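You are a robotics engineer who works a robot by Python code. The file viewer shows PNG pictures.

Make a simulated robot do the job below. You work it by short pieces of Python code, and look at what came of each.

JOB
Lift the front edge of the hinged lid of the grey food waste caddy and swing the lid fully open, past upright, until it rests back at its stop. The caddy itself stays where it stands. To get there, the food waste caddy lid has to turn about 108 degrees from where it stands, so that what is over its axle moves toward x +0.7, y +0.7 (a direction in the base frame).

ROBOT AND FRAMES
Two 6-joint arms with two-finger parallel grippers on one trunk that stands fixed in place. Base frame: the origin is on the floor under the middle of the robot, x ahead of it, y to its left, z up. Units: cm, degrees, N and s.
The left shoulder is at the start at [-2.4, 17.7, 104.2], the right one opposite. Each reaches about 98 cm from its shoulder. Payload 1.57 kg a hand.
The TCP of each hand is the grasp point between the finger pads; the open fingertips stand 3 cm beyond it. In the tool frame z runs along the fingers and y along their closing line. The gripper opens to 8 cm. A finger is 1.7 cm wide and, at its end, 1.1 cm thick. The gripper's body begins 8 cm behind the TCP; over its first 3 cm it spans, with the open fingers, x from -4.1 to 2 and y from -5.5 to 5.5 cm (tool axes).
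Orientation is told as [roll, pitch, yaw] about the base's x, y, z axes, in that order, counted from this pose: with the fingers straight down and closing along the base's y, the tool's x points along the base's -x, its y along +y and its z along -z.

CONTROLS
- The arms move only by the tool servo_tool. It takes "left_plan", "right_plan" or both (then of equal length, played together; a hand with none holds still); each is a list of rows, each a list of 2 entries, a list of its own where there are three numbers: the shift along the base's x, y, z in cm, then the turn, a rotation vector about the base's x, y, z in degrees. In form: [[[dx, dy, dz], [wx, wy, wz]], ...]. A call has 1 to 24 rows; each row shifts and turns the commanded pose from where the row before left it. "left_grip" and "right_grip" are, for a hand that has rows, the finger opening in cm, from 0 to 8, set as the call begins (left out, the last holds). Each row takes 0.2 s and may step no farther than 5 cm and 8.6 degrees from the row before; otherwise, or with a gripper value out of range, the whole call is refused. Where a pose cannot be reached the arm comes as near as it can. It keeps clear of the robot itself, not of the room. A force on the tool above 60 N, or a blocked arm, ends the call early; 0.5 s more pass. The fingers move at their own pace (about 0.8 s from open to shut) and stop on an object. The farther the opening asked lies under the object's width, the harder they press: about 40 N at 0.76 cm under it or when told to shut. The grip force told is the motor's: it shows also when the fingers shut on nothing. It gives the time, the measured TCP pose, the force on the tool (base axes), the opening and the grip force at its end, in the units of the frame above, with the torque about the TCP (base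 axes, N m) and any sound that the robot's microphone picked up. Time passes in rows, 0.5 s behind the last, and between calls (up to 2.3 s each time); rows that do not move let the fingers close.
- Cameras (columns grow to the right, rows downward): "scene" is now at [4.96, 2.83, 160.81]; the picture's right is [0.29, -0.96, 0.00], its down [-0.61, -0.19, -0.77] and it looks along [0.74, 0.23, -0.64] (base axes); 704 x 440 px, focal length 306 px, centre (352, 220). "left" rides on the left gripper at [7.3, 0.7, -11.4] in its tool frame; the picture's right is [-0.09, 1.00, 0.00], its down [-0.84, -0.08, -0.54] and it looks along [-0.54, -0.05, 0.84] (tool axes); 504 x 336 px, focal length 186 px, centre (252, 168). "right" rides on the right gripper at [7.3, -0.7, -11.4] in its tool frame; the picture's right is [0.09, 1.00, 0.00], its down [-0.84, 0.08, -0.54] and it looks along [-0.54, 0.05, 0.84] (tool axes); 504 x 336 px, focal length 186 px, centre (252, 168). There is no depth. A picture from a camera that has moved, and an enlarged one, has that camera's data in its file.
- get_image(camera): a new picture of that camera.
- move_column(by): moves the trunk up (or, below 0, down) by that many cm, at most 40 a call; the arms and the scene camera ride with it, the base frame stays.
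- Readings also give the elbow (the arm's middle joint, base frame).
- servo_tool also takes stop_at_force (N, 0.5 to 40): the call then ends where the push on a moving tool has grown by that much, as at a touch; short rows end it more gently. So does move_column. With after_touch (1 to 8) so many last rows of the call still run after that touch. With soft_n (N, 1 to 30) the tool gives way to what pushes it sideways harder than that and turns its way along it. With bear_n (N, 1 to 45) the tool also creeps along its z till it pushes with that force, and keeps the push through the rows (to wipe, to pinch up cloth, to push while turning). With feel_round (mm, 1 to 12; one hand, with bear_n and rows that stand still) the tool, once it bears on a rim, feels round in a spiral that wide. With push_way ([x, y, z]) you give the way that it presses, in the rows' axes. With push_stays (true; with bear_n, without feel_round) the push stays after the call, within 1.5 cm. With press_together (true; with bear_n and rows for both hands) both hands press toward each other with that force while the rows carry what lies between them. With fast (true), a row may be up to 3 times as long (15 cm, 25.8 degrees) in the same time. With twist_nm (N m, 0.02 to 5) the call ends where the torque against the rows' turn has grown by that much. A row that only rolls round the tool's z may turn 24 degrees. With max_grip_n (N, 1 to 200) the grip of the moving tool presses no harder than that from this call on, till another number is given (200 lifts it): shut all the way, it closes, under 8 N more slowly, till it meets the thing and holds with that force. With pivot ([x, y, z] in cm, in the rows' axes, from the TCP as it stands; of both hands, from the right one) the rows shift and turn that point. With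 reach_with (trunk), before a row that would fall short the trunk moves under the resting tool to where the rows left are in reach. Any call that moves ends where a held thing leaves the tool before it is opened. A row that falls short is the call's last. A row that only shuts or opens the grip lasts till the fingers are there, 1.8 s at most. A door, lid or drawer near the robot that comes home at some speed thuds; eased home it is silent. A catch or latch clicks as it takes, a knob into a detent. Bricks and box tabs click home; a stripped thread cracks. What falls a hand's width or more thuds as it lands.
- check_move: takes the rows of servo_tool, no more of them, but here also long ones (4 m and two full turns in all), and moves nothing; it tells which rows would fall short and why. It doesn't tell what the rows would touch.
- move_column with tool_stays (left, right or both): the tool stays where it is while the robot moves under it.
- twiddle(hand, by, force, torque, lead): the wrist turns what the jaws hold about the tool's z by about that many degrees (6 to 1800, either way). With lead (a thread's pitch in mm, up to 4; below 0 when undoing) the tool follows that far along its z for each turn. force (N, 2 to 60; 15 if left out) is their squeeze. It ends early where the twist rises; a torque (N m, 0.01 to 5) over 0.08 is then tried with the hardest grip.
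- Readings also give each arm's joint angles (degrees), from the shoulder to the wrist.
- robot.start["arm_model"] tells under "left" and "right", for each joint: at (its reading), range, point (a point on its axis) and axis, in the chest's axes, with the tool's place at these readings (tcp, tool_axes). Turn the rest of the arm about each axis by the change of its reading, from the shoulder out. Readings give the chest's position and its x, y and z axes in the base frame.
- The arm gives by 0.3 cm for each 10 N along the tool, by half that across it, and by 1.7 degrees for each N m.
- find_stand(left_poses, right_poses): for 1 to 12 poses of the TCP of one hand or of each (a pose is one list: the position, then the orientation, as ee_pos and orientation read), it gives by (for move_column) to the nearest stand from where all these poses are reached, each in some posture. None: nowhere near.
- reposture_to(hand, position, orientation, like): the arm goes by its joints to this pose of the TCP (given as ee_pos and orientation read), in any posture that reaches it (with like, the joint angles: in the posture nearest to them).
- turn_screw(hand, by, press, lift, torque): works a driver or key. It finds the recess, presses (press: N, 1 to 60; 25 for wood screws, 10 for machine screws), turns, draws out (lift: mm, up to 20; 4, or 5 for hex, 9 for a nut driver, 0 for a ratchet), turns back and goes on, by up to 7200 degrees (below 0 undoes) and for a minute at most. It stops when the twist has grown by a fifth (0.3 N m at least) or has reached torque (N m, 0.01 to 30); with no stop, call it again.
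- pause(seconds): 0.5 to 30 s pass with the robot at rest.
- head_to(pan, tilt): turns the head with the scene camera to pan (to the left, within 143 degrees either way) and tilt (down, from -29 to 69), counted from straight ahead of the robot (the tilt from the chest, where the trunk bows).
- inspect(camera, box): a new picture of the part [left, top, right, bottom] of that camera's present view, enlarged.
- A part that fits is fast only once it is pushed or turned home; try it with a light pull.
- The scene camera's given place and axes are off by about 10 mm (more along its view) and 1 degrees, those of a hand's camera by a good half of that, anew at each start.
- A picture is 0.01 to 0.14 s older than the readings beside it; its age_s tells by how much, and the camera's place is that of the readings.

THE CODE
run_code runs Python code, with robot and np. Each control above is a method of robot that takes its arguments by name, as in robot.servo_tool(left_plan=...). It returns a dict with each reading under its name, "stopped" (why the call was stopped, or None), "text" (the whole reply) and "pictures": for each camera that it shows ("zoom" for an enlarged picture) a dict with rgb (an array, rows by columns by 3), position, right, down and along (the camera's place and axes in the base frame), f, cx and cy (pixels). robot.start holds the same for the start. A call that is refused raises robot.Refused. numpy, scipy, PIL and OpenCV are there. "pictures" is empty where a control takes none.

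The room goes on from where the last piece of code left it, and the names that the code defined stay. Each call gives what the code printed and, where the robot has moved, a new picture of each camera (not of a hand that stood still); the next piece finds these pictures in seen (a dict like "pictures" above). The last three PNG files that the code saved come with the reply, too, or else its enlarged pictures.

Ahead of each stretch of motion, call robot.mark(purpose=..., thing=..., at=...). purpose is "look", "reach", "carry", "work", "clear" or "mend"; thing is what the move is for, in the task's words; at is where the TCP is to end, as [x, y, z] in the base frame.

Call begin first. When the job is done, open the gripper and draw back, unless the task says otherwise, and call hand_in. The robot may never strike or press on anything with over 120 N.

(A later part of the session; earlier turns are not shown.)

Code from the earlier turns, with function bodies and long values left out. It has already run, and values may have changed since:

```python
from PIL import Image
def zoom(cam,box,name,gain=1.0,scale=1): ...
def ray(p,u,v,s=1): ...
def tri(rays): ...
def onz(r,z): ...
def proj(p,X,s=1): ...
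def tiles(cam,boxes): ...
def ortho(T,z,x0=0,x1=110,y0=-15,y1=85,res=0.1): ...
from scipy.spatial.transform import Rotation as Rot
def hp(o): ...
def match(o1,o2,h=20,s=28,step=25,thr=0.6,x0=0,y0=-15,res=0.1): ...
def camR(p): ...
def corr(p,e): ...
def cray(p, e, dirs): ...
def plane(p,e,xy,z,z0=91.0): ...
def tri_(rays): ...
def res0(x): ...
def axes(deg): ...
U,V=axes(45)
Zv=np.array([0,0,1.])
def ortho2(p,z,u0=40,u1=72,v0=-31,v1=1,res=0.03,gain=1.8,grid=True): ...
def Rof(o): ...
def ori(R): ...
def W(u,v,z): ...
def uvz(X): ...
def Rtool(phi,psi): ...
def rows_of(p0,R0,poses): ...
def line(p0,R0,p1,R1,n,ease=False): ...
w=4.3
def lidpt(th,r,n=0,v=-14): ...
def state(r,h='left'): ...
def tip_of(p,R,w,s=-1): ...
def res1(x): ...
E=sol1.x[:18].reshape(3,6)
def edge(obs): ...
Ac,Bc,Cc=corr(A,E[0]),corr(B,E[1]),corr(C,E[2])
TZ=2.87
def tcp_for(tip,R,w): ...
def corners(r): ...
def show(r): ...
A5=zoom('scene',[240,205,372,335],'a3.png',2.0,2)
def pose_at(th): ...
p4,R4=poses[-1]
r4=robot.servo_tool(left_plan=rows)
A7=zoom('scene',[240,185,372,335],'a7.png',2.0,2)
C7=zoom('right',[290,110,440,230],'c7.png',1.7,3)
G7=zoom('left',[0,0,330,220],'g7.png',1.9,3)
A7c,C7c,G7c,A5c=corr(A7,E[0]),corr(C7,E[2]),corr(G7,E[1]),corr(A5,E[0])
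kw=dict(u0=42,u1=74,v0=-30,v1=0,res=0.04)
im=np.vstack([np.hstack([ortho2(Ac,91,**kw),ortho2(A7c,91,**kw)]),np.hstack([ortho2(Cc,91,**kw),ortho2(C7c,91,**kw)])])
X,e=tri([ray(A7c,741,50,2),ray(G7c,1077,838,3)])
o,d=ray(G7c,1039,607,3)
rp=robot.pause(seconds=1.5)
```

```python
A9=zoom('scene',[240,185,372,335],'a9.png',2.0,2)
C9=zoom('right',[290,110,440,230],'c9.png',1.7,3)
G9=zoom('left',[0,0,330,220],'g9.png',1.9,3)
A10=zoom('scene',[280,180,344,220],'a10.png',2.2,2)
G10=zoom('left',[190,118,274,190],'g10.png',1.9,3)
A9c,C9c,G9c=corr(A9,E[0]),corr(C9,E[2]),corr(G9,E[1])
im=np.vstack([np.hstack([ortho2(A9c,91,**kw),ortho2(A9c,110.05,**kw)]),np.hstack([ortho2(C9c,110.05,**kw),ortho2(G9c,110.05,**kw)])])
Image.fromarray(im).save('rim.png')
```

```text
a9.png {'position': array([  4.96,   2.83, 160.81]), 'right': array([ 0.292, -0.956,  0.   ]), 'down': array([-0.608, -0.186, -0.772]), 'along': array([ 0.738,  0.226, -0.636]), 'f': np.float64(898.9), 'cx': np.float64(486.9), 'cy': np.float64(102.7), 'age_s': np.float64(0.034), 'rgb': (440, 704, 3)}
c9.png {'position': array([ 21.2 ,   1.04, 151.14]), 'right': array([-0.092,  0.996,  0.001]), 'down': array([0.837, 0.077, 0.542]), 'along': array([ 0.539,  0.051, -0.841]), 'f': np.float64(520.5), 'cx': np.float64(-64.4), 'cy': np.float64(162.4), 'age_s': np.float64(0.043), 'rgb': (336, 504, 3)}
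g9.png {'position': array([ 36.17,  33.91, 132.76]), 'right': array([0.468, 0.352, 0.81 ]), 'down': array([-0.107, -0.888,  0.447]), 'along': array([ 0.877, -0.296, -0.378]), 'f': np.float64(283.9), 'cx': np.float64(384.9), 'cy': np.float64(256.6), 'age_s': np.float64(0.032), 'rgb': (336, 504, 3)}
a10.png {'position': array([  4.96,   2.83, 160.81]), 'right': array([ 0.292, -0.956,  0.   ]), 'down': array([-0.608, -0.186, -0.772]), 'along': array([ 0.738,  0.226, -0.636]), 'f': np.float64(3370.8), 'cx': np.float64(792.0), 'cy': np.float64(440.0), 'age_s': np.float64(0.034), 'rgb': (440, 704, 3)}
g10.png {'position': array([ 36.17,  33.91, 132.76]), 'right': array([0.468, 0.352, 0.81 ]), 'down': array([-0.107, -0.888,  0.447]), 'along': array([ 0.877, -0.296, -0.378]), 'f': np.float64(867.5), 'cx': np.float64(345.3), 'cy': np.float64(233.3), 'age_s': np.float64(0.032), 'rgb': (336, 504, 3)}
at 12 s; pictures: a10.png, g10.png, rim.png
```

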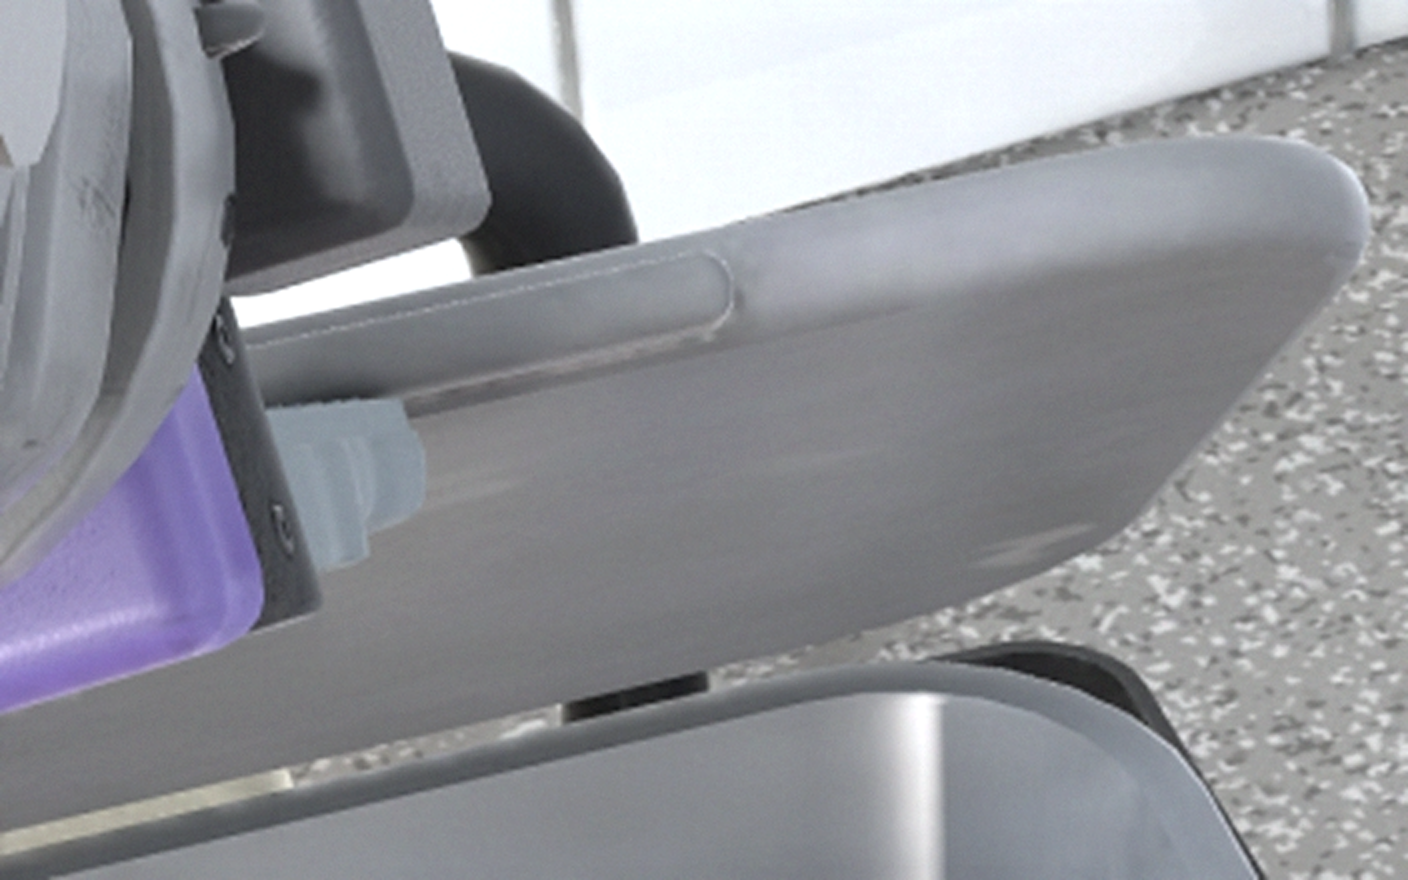

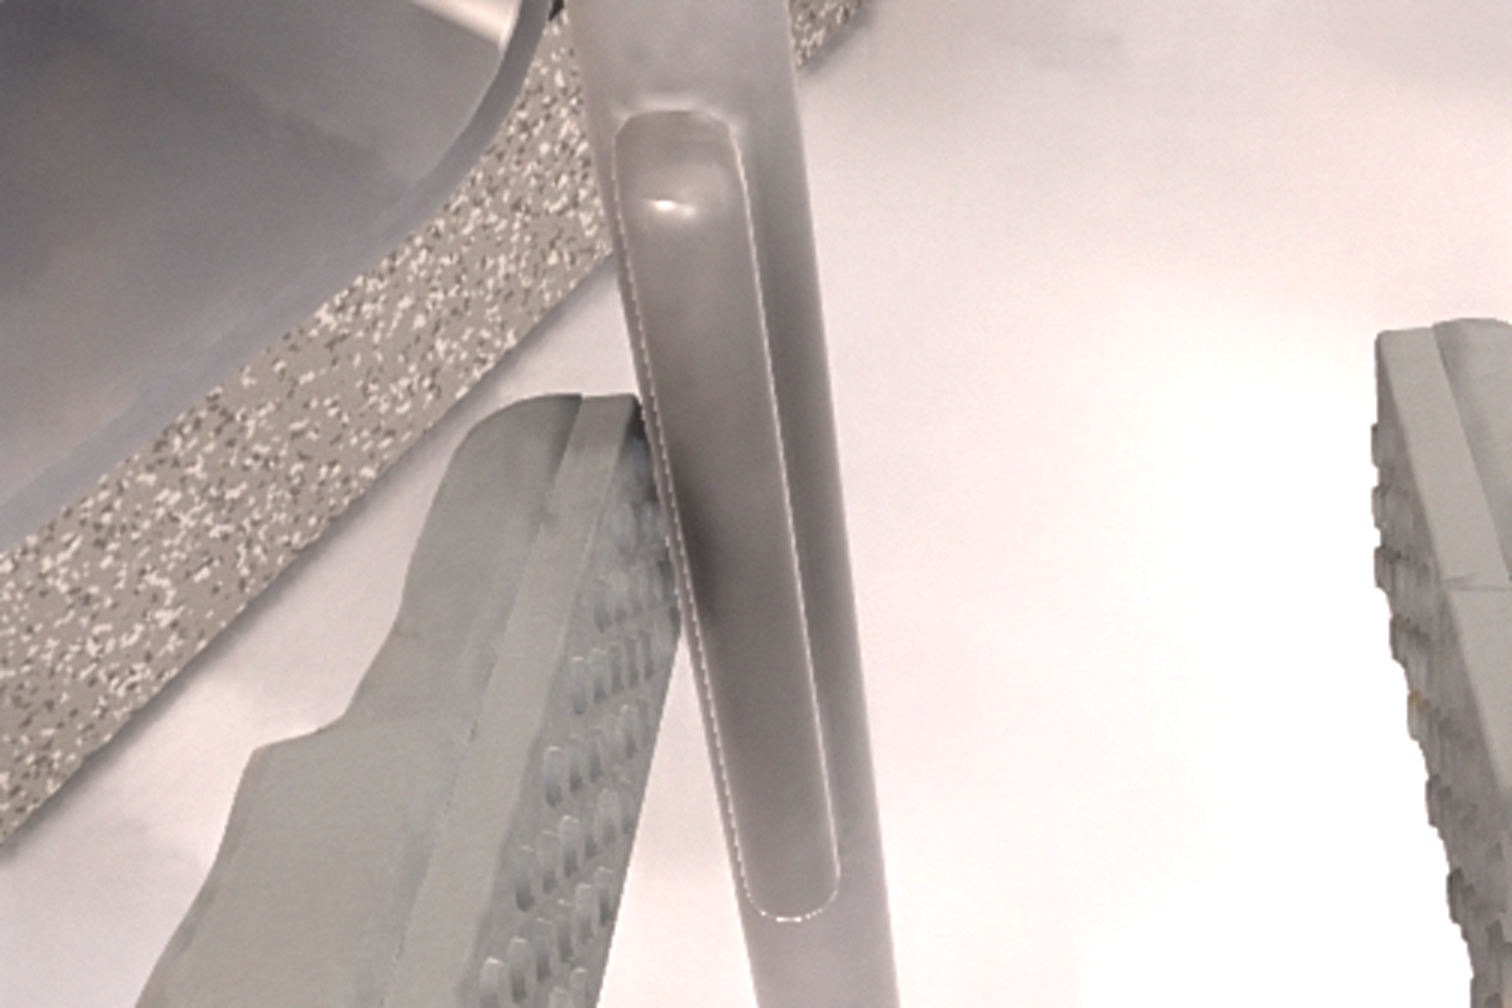

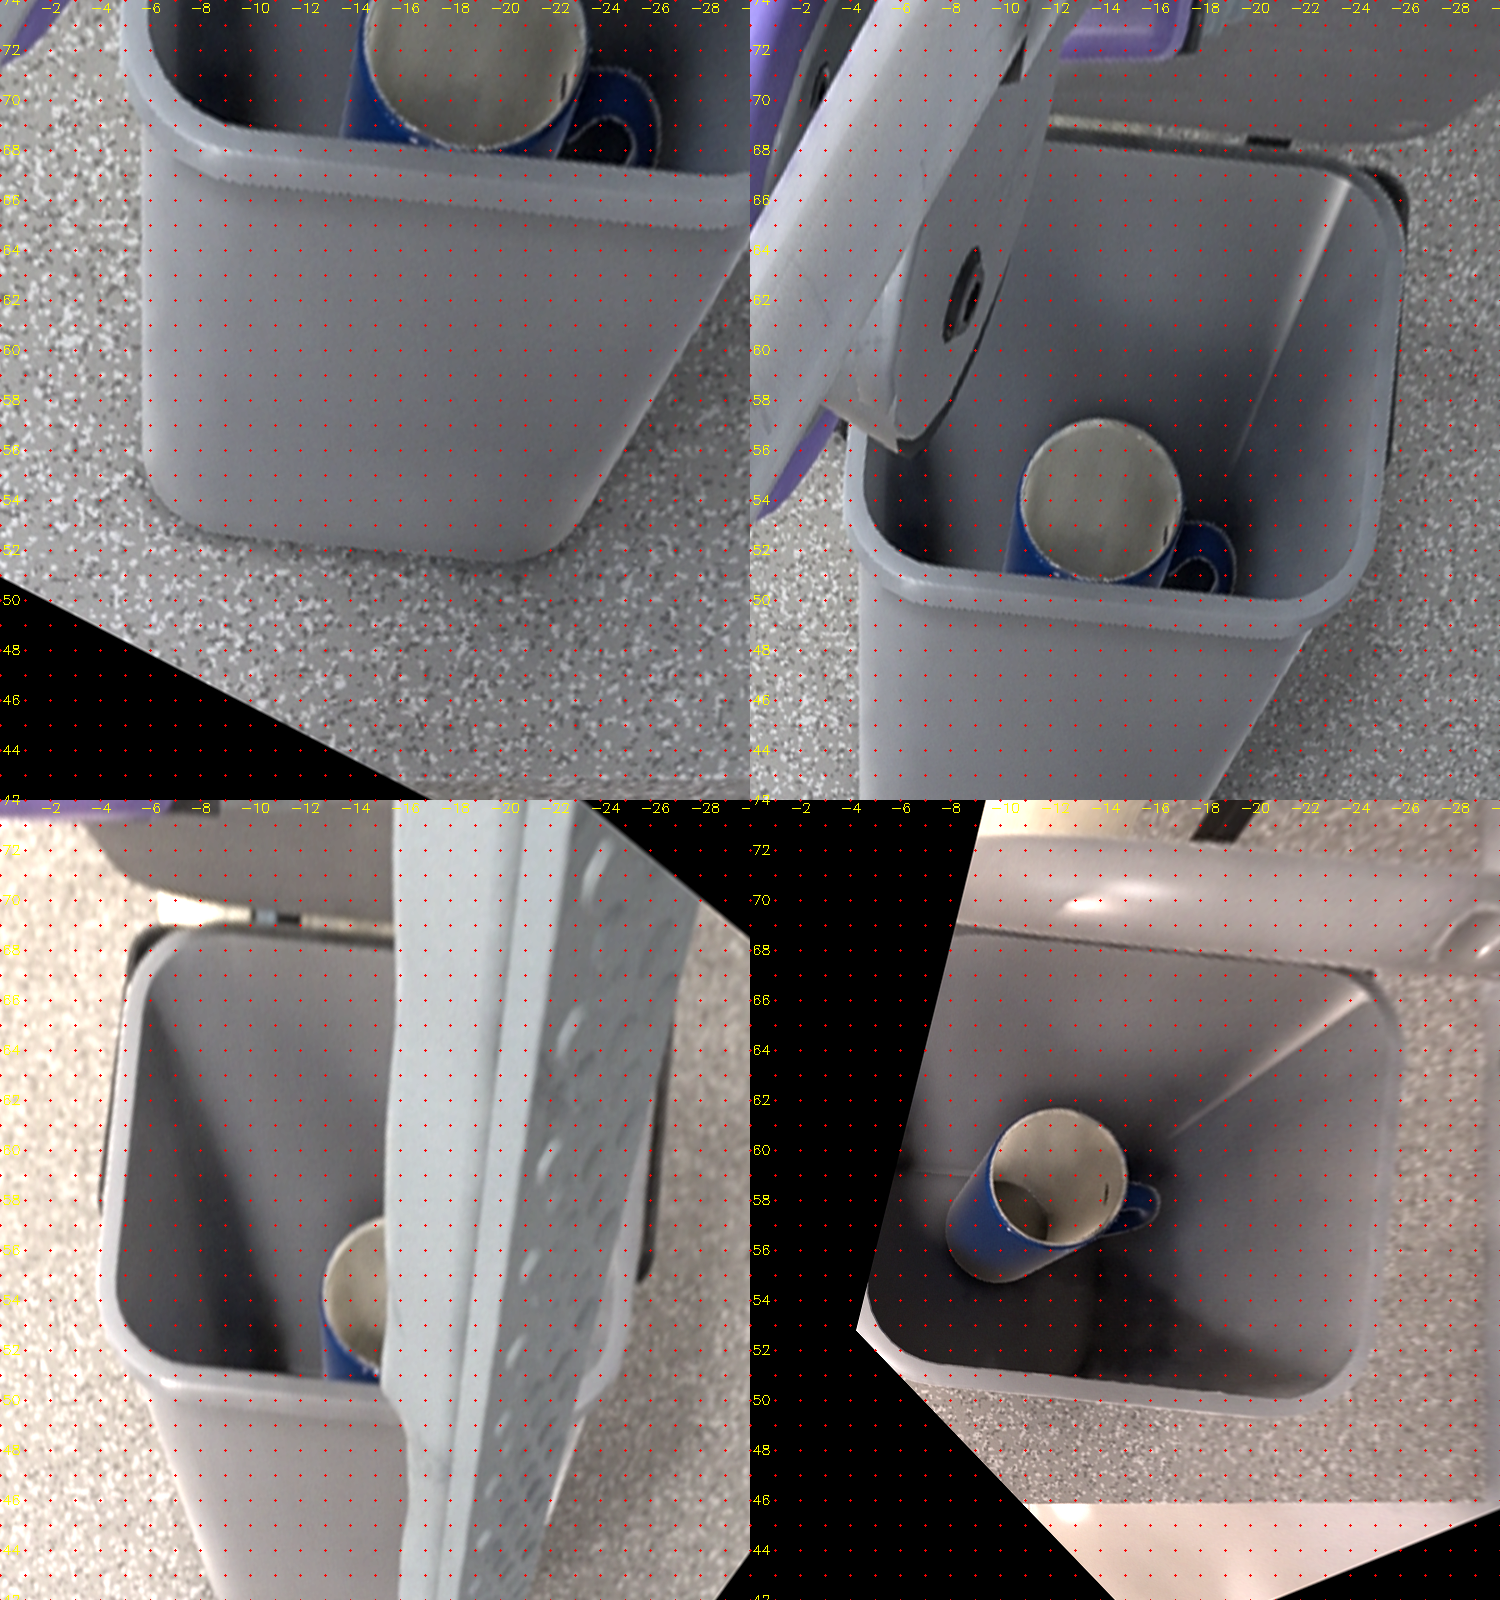

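```python
Hu,Hz=65.5,110.3
C0=W(55.7,-14.9,0)
def cad(du,dv,yaw):
    Q=Rot.from_euler('z',yaw,degrees=True).as_matrix();t=C0+W(du,dv,0)-Q@C0
    return Q,t
Q1,t1=cad(3.45,-0.05,-5.2)
def polar(X,Q,t):
    a=uvz(Q.T@(X-t));return round(np.hypot(Hu-a[0],a[2]-Hz),2),round(np.degrees(np.arctan2(a[2]-Hz,Hu-a[0])),1),a[1]
cl=np.array([0.85,-w/2,TZ])
K=p4+R4@cl;print(polar(K,Q1,t1))
R5=Q1@Rtool(68,22)
rad=Q1@(lidpt(47,1)-lidpt(47,0))
K5=K+0.08*rad
poses=[(k-R@cl,R) for k,R in line(K,R4,K5,R5,10,ease=True)]
din=Q1@(np.cos(np.radians(68))*U-np.sin(np.radians(68))*Zv)
for d in (0.25,0.55,0.8): poses.append((K5+din*d-R5@cl,R5))
rows=rows_of(p4,R4,poses);p5=poses[-1][0]
c=robot.check_move(left_plan=rows);print(c['text'])
assert 'every row is in reach' in c['text']
robot.mark(purpose='mend',thing='food waste caddy lid',at=[float(a) for a in p5])
r5=robot.servo_tool(left_plan=rows)
show(r5);print(p5,ori(R5))
pp,RR5,_=state(r5);print(polar(pp+RR5@cl,Q1,t1))
A11=zoom('scene',[240,185,372,335],'a9.png',2.0,2)
A12=zoom('scene',[270,180,334,220],'a10.png',2.2,2)
G11=zoom('left',[180,100,300,190],'g10.png',1.9,2)
```

```text
(np.float64(18.82), np.float64(46.8), np.float64(-13.44))
every row is in reach
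None 15.2 [49.8, 31.4, 126.93] [23.5, -20.4, -58.7] F [0.3, 0.5, 0.4] M [-0.01, 0.03, 0.01] 4.31 [22.0, 1.0, 0.0, 70.9, 18.8, 59.5, -81.7]
[[ 56.51 -13.22 123.36]
 [ 56.13 -14.77 123.95]
 [ 60.49 -13.58 124.97]
 [ 60.11 -15.12 125.56]]
[]
[ 49.77586162  31.34193078 126.90621874] [ 23.54546902 -20.3240429  -58.80644757]
(np.float64(18.13), np.float64(46.1), np.float64(-13.42))
a9.png {'position': array([  4.96,   2.83, 160.81]), 'right': array([ 0.292, -0.956,  0.   ]), 'down': array([-0.608, -0.186, -0.772]), 'along': array([ 0.738,  0.226, -0.636]), 'f': np.float64(898.9), 'cx': np.float64(486.9), 'cy': np.float64(102.7), 'age_s': np.float64(0.041), 'rgb': (440, 704, 3)}
a10.png {'position': array([  4.96,   2.83, 160.81]), 'right': array([ 0.292, -0.956,  0.   ]), 'down': array([-0.608, -0.186, -0.772]), 'along': array([ 0.738,  0.226, -0.636]), 'f': np.float64(3370.8), 'cx': np.float64(902.0), 'cy': np.float64(440.0), 'age_s': np.float64(0.041), 'rgb': (440, 704, 3)}
g10.png {'position': array([ 40.76,  38.37, 134.53]), 'right': array([0.752, 0.52 , 0.406]), 'down': array([ 0.077, -0.68 ,  0.729]), 'along': array([ 0.655, -0.517, -0.551]), 'f': np.float64(694.0), 'cx': np.float64(296.8), 'cy': np.float64(253.9), 'age_s': np.float64(0.039), 'rgb': (336, 504, 3)}
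at 15 s; pictures: scene, left, a9.png, a10.png, g10.png
```

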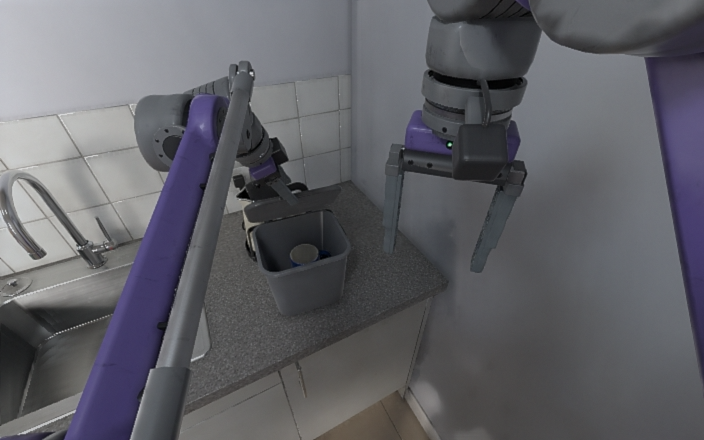

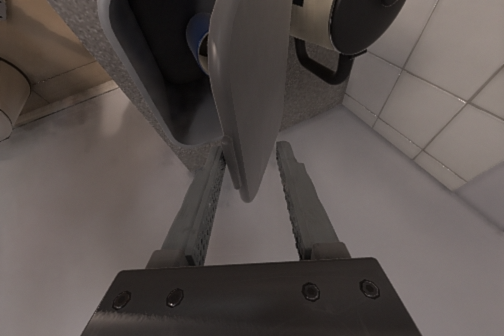

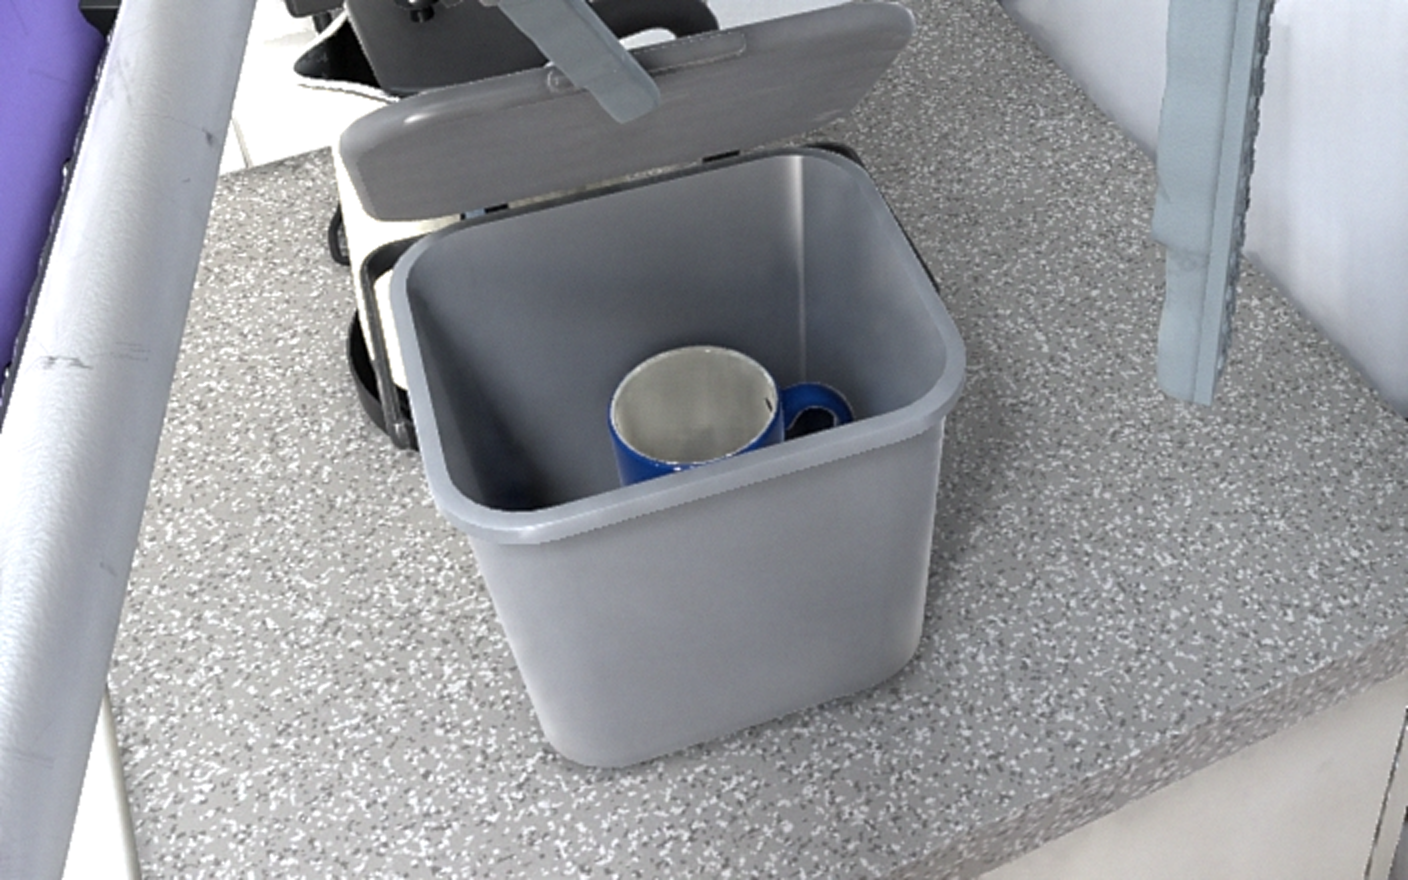

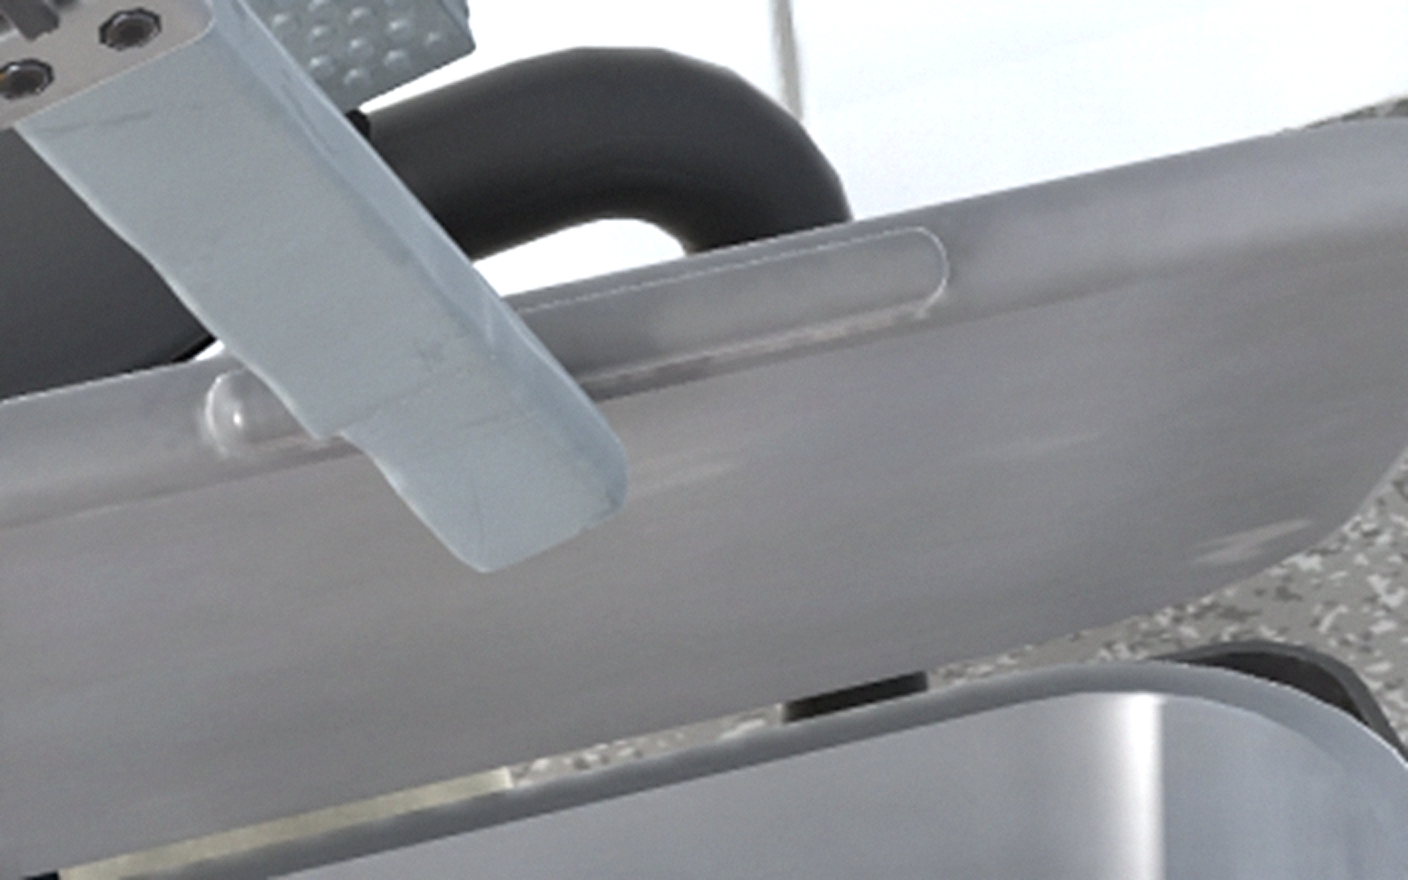

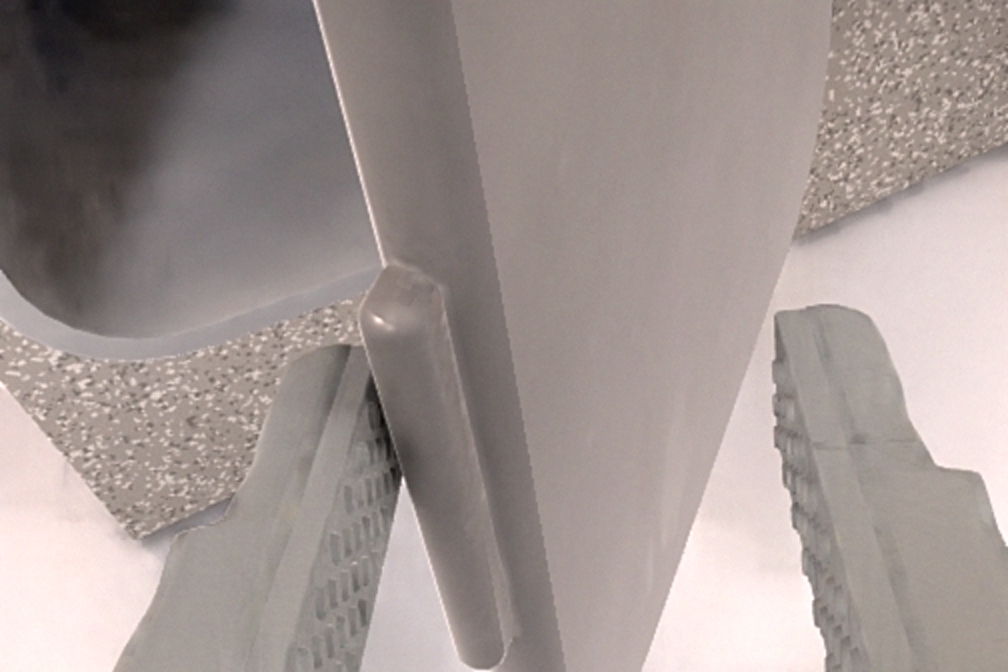

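```python
for a,g in [((243,412),(398,318)),((908,265),(485,640))]:
    X,e=tri([ray(corr(A12,E[0]),*a,2),ray(corr(G11,E[1]),*g,2)]);print(uvz(X),e,polar(X,Q1,t1))
print('closed',polar(W(45.97,-14,110.47),np.eye(3),0))
p6=Q1@lidpt(68,18.3,0.36,-13.2)+t1
ra,ta,va=polar(p5+R5@cl,Q1,t1);rb,tb,vb=polar(p6+R5@cl,Q1,t1);print(ra,ta,va,rb,tb,vb)
poses=[]
for s in np.linspace(0,1,11)[1:]:
    a=1-(1-s)**2;b=3*s*s-2*s**3
    poses.append((Q1@lidpt(ta+(tb-ta)*b,ra+(rb-ra)*a,0,va+(vb-va)*s)+t1-R5@cl,R5))
poses[-1]=(p6,R5)
rows=rows_of(p5,R5,poses)
c=robot.check_move(left_plan=rows);print(c['text'])
assert 'every row is in reach' in c['text']
robot.mark(purpose='work',thing='food waste caddy lid',at=[float(a) for a in p6])
r6=robot.servo_tool(left_plan=rows)
show(r6);print(p6,ori(R5))
A13=zoom('scene',[240,185,372,335],'a9.png',2.0,2)
A14=zoom('scene',[260,155,324,195],'a10.png',2.2,2)
G13=zoom('left',[180,100,330,220],'g10.png',1.9,3)
```

```text
[ 56.48 -11.53 124.82] [0.06, 0.06] (np.float64(19.34), np.float64(48.7), np.float64(-11.73))
[ 55.9  -17.8  124.81] [0.03, 0.03] (np.float64(19.33), np.float64(48.6), np.float64(-18.04))
closed (np.float64(19.53), np.float64(0.5), np.float64(-14.0))
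18.15 45.9 -13.44 15.42 61.3 -13.49
every row is in reach
None 17.6 [53.9, 34.63, 127.33] [23.5, -20.4, -58.7] F [0.2, 0.9, -0.7] M [0.01, 0.01, 0.0] 4.31 [23.9, 10.2, 0.0, 68.3, 19.8, 60.1, -83.8]
[[ 61.69 -13.84 123.76]
 [ 61.32 -15.39 124.35]
 [ 65.67 -14.19 125.37]
 [ 65.3  -15.74 125.96]]
[]
[ 53.82723241  34.6587921  127.40232291] [ 23.54546902 -20.3240429  -58.80644757]
a9.png {'position': array([  4.95,   2.83, 160.81]), 'right': array([ 0.292, -0.956,  0.   ]), 'down': array([-0.608, -0.186, -0.772]), 'along': array([ 0.738,  0.226, -0.636]), 'f': np.float64(898.9), 'cx': np.float64(486.9), 'cy': np.float64(102.7), 'age_s': np.float64(0.016), 'rgb': (440, 704, 3)}
a10.png {'position': array([  4.95,   2.83, 160.81]), 'right': array([ 0.292, -0.956,  0.   ]), 'down': array([-0.608, -0.186, -0.772]), 'along': array([ 0.738,  0.226, -0.636]), 'f': np.float64(3370.8), 'cx': np.float64(1012.0), 'cy': np.float64(715.0), 'age_s': np.float64(0.016), 'rgb': (440, 704, 3)}
g10.png {'position': array([ 44.81,  41.59, 134.91]), 'right': array([0.753, 0.519, 0.405]), 'down': array([ 0.078, -0.681,  0.728]), 'along': array([ 0.653, -0.517, -0.553]), 'f': np.float64(520.5), 'cx': np.float64(243.6), 'cy': np.float64(190.4), 'age_s': np.float64(0.014), 'rgb': (336, 504, 3)}
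at 18 s; pictures: scene, left, a9.png, a10.png, g10.png
```

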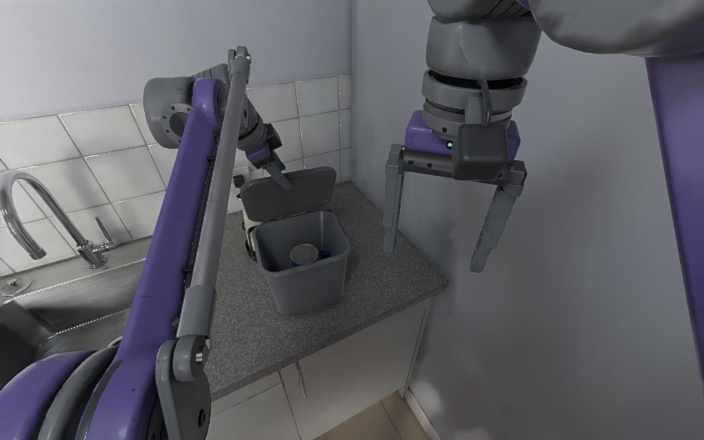

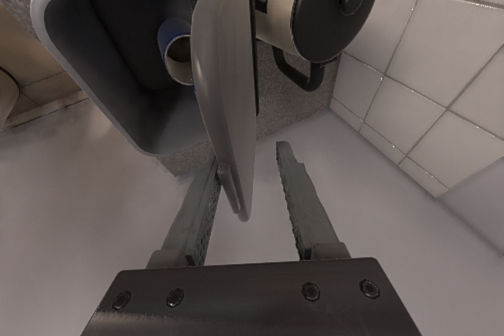

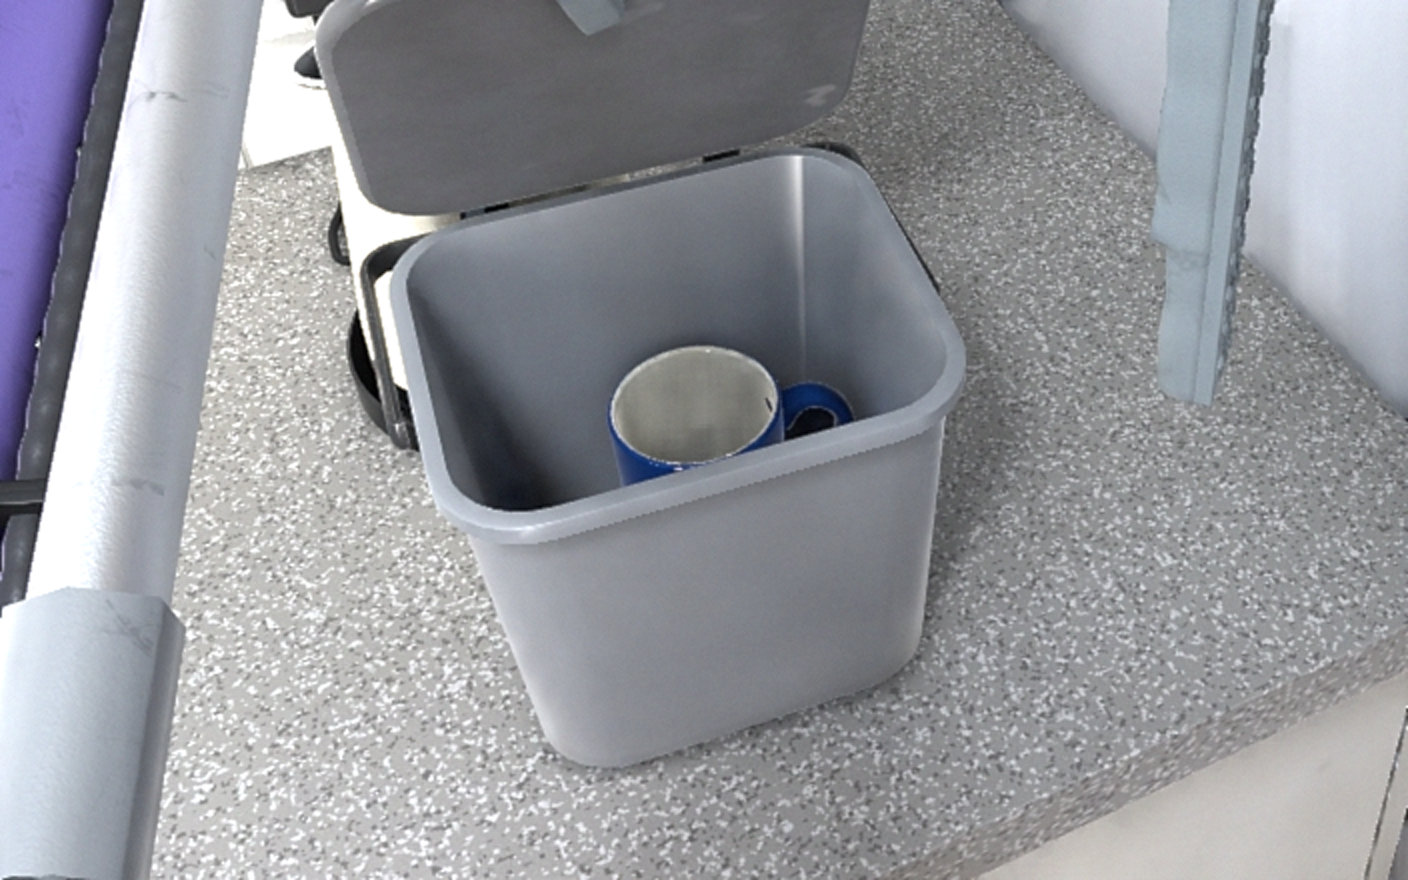

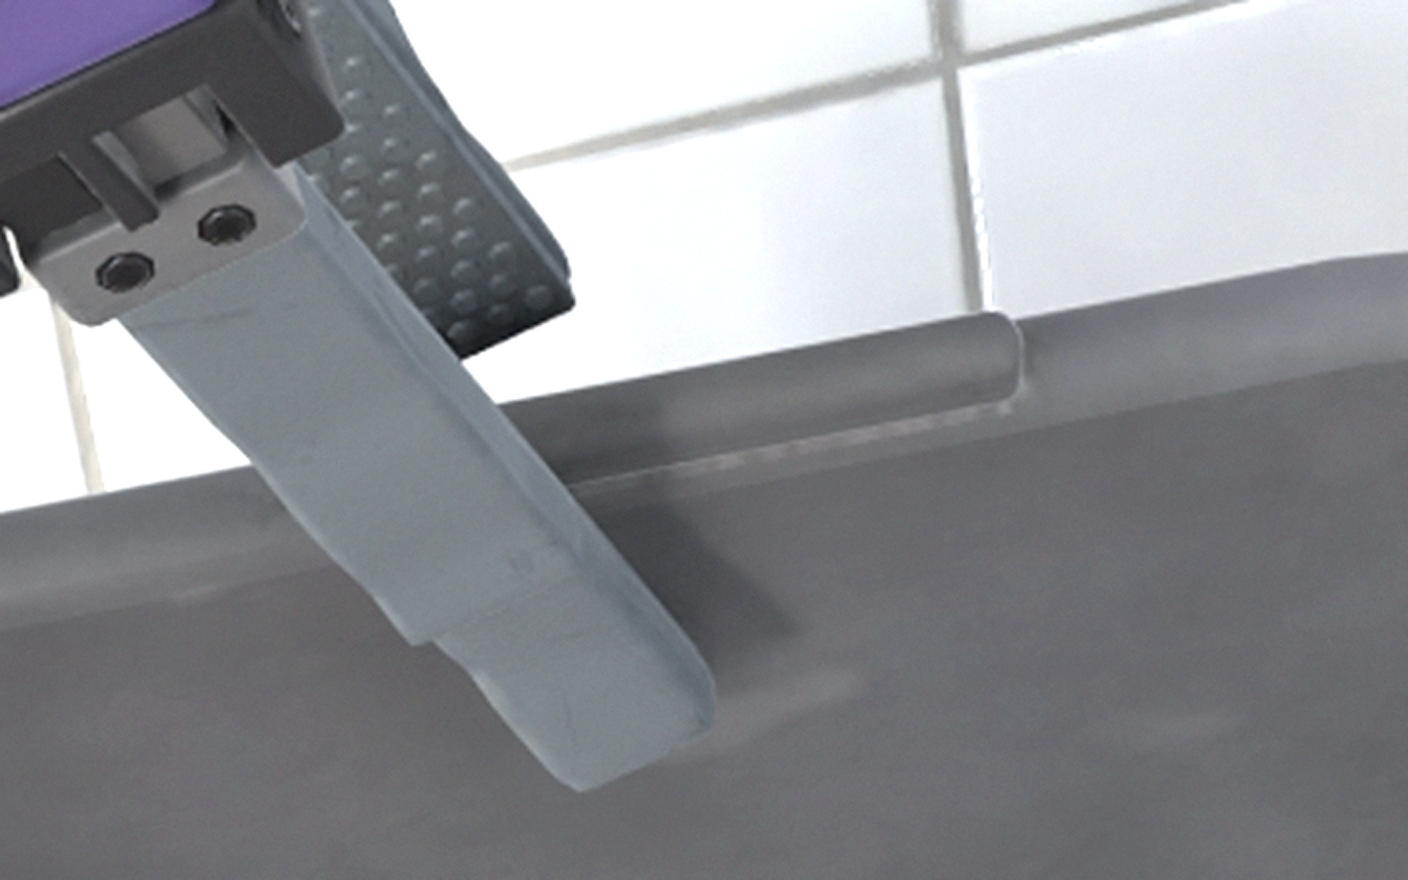

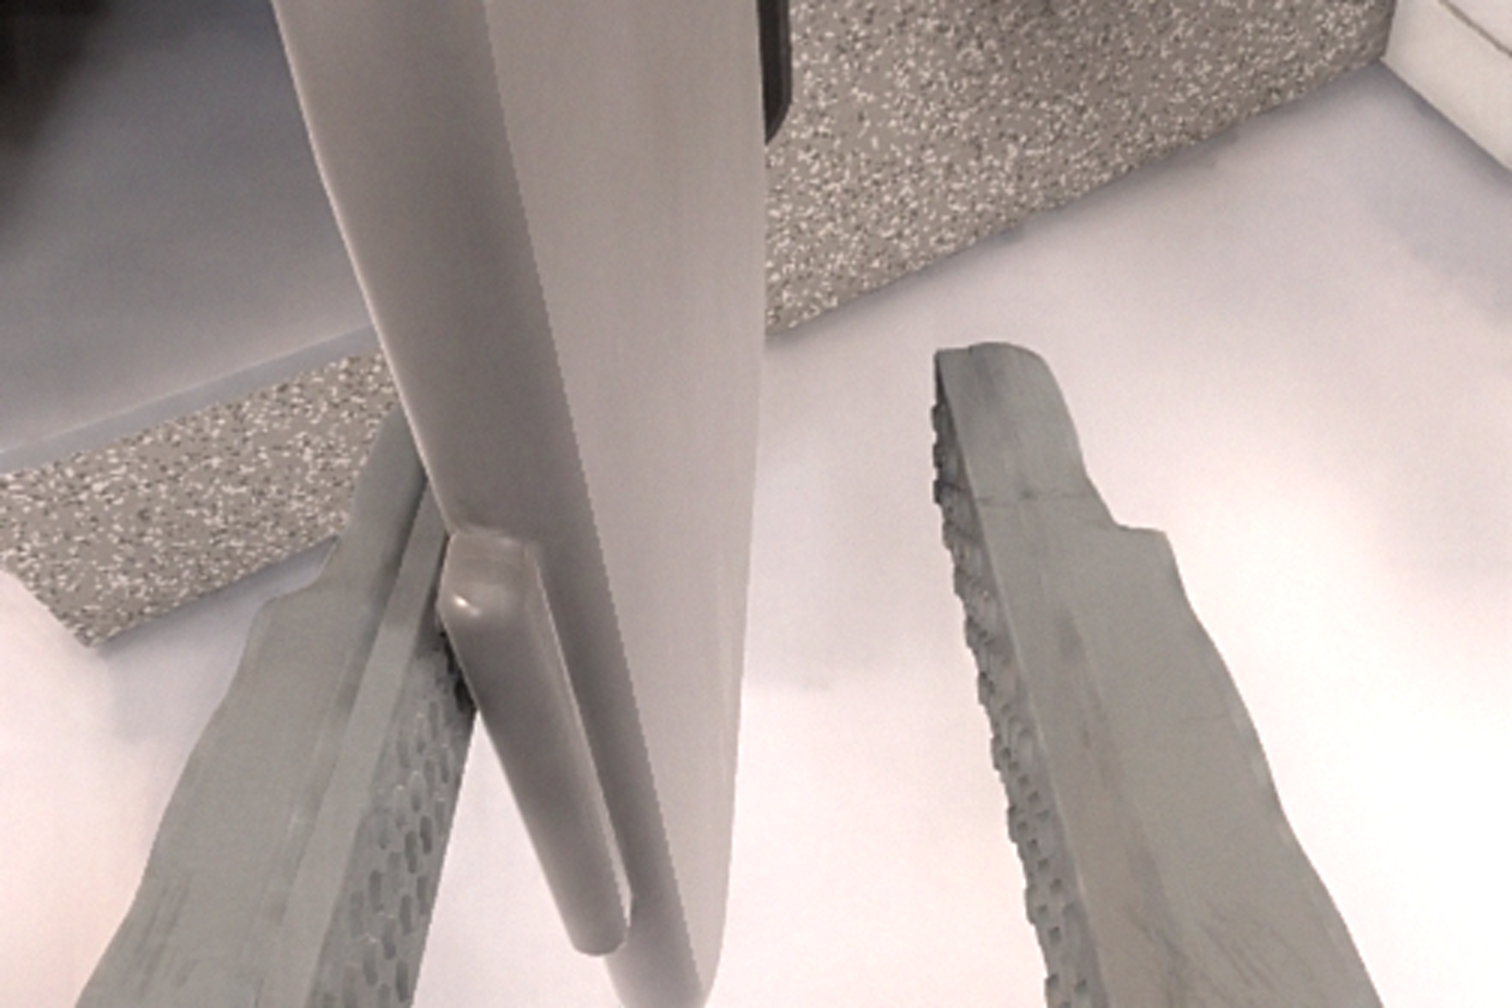

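```python
p7=Q1.T@(p6-t1);R7=Q1.T@R5
rows=rows_of(p6,R5,line(p6,R5,p7,R7,10,ease=True))
c=robot.check_move(left_plan=rows);print(c['text'])
assert 'every row is in reach' in c['text']
robot.mark(purpose='mend',thing='food waste caddy',at=[float(a) for a in p7])
r7a=robot.servo_tool(left_plan=[[[0,0,0],[0,0,0]]],left_grip=0,max_grip_n=25)
show(r7a);print(r7a['left_finger_force'])
if 0.7<r7a['left_gripper_width']<1.6 and np.linalg.norm(r7a['left_contact_force'])<8:
    r7=robot.servo_tool(left_plan=rows,stop_at_force=12)
    show(r7);print(p7,ori(R7))
A15=zoom('scene',[240,185,372,335],'a9.png',2.0,2)
C15=zoom('right',[290,110,440,230],'c9.png',1.7,2)
A15c=corr(A15,E[0])
im=np.vstack([np.hstack([ortho2(Ac,91,**kw),ortho2(A15c,91,**kw)]),np.hstack([ortho2(A5c,110.05,**kw),ortho2(A15c,110.05,**kw)])])
Image.fromarray(im).save('rim.png')
```

```text
every row is in reach
None 19.3 [53.95, 34.66, 127.36] [23.4, -20.3, -58.8] F [0.4, 0.9, 0.7] M [0.11, -0.09, -0.07] 1.21 [23.9, 10.4, 0.0, 68.1, 19.7, 60.2, -83.9]
[[ 63.18 -13.97 124.37]
 [ 62.8  -15.52 124.96]
 [ 64.29 -14.08 124.82]
 [ 63.91 -15.63 125.41]]
[]
23.2
None 21.6 [51.2, 32.4, 127.35] [23.7, -20.3, -54.1] F [1.6, -0.1, 1.6] M [0.31, -0.08, 0.03] 1.21 [21.3, 3.2, 0.0, 69.7, 15.7, 57.9, -75.6]
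[[ 59.67 -13.58 124.36]
 [ 59.42 -15.16 124.95]
 [ 60.8  -13.59 124.82]
 [ 60.54 -15.17 125.41]]
[]
[ 51.03789657  32.37027755 127.40232291] [ 23.54546902 -20.3240429  -53.60644757]
a9.png {'position': array([  4.98,   2.83, 160.81]), 'right': array([ 0.292, -0.956,  0.   ]), 'down': array([-0.608, -0.186, -0.772]), 'along': array([ 0.738,  0.226, -0.636]), 'f': np.float64(898.9), 'cx': np.float64(486.9), 'cy': np.float64(102.7), 'age_s': np.float64(0.036), 'rgb': (440, 704, 3)}
c9.png {'position': array([ 21.21,   1.04, 151.14]), 'right': array([-0.092,  0.996,  0.001]), 'down': array([0.837, 0.077, 0.541]), 'along': array([ 0.539,  0.051, -0.841]), 'f': np.float64(520.5), 'cx': np.float64(-64.4), 'cy': np.float64(162.4), 'age_s': np.float64(0.045), 'rgb': (336, 504, 3)}
at 22 s; pictures: scene, left, a9.png, c9.png, rim.png
```

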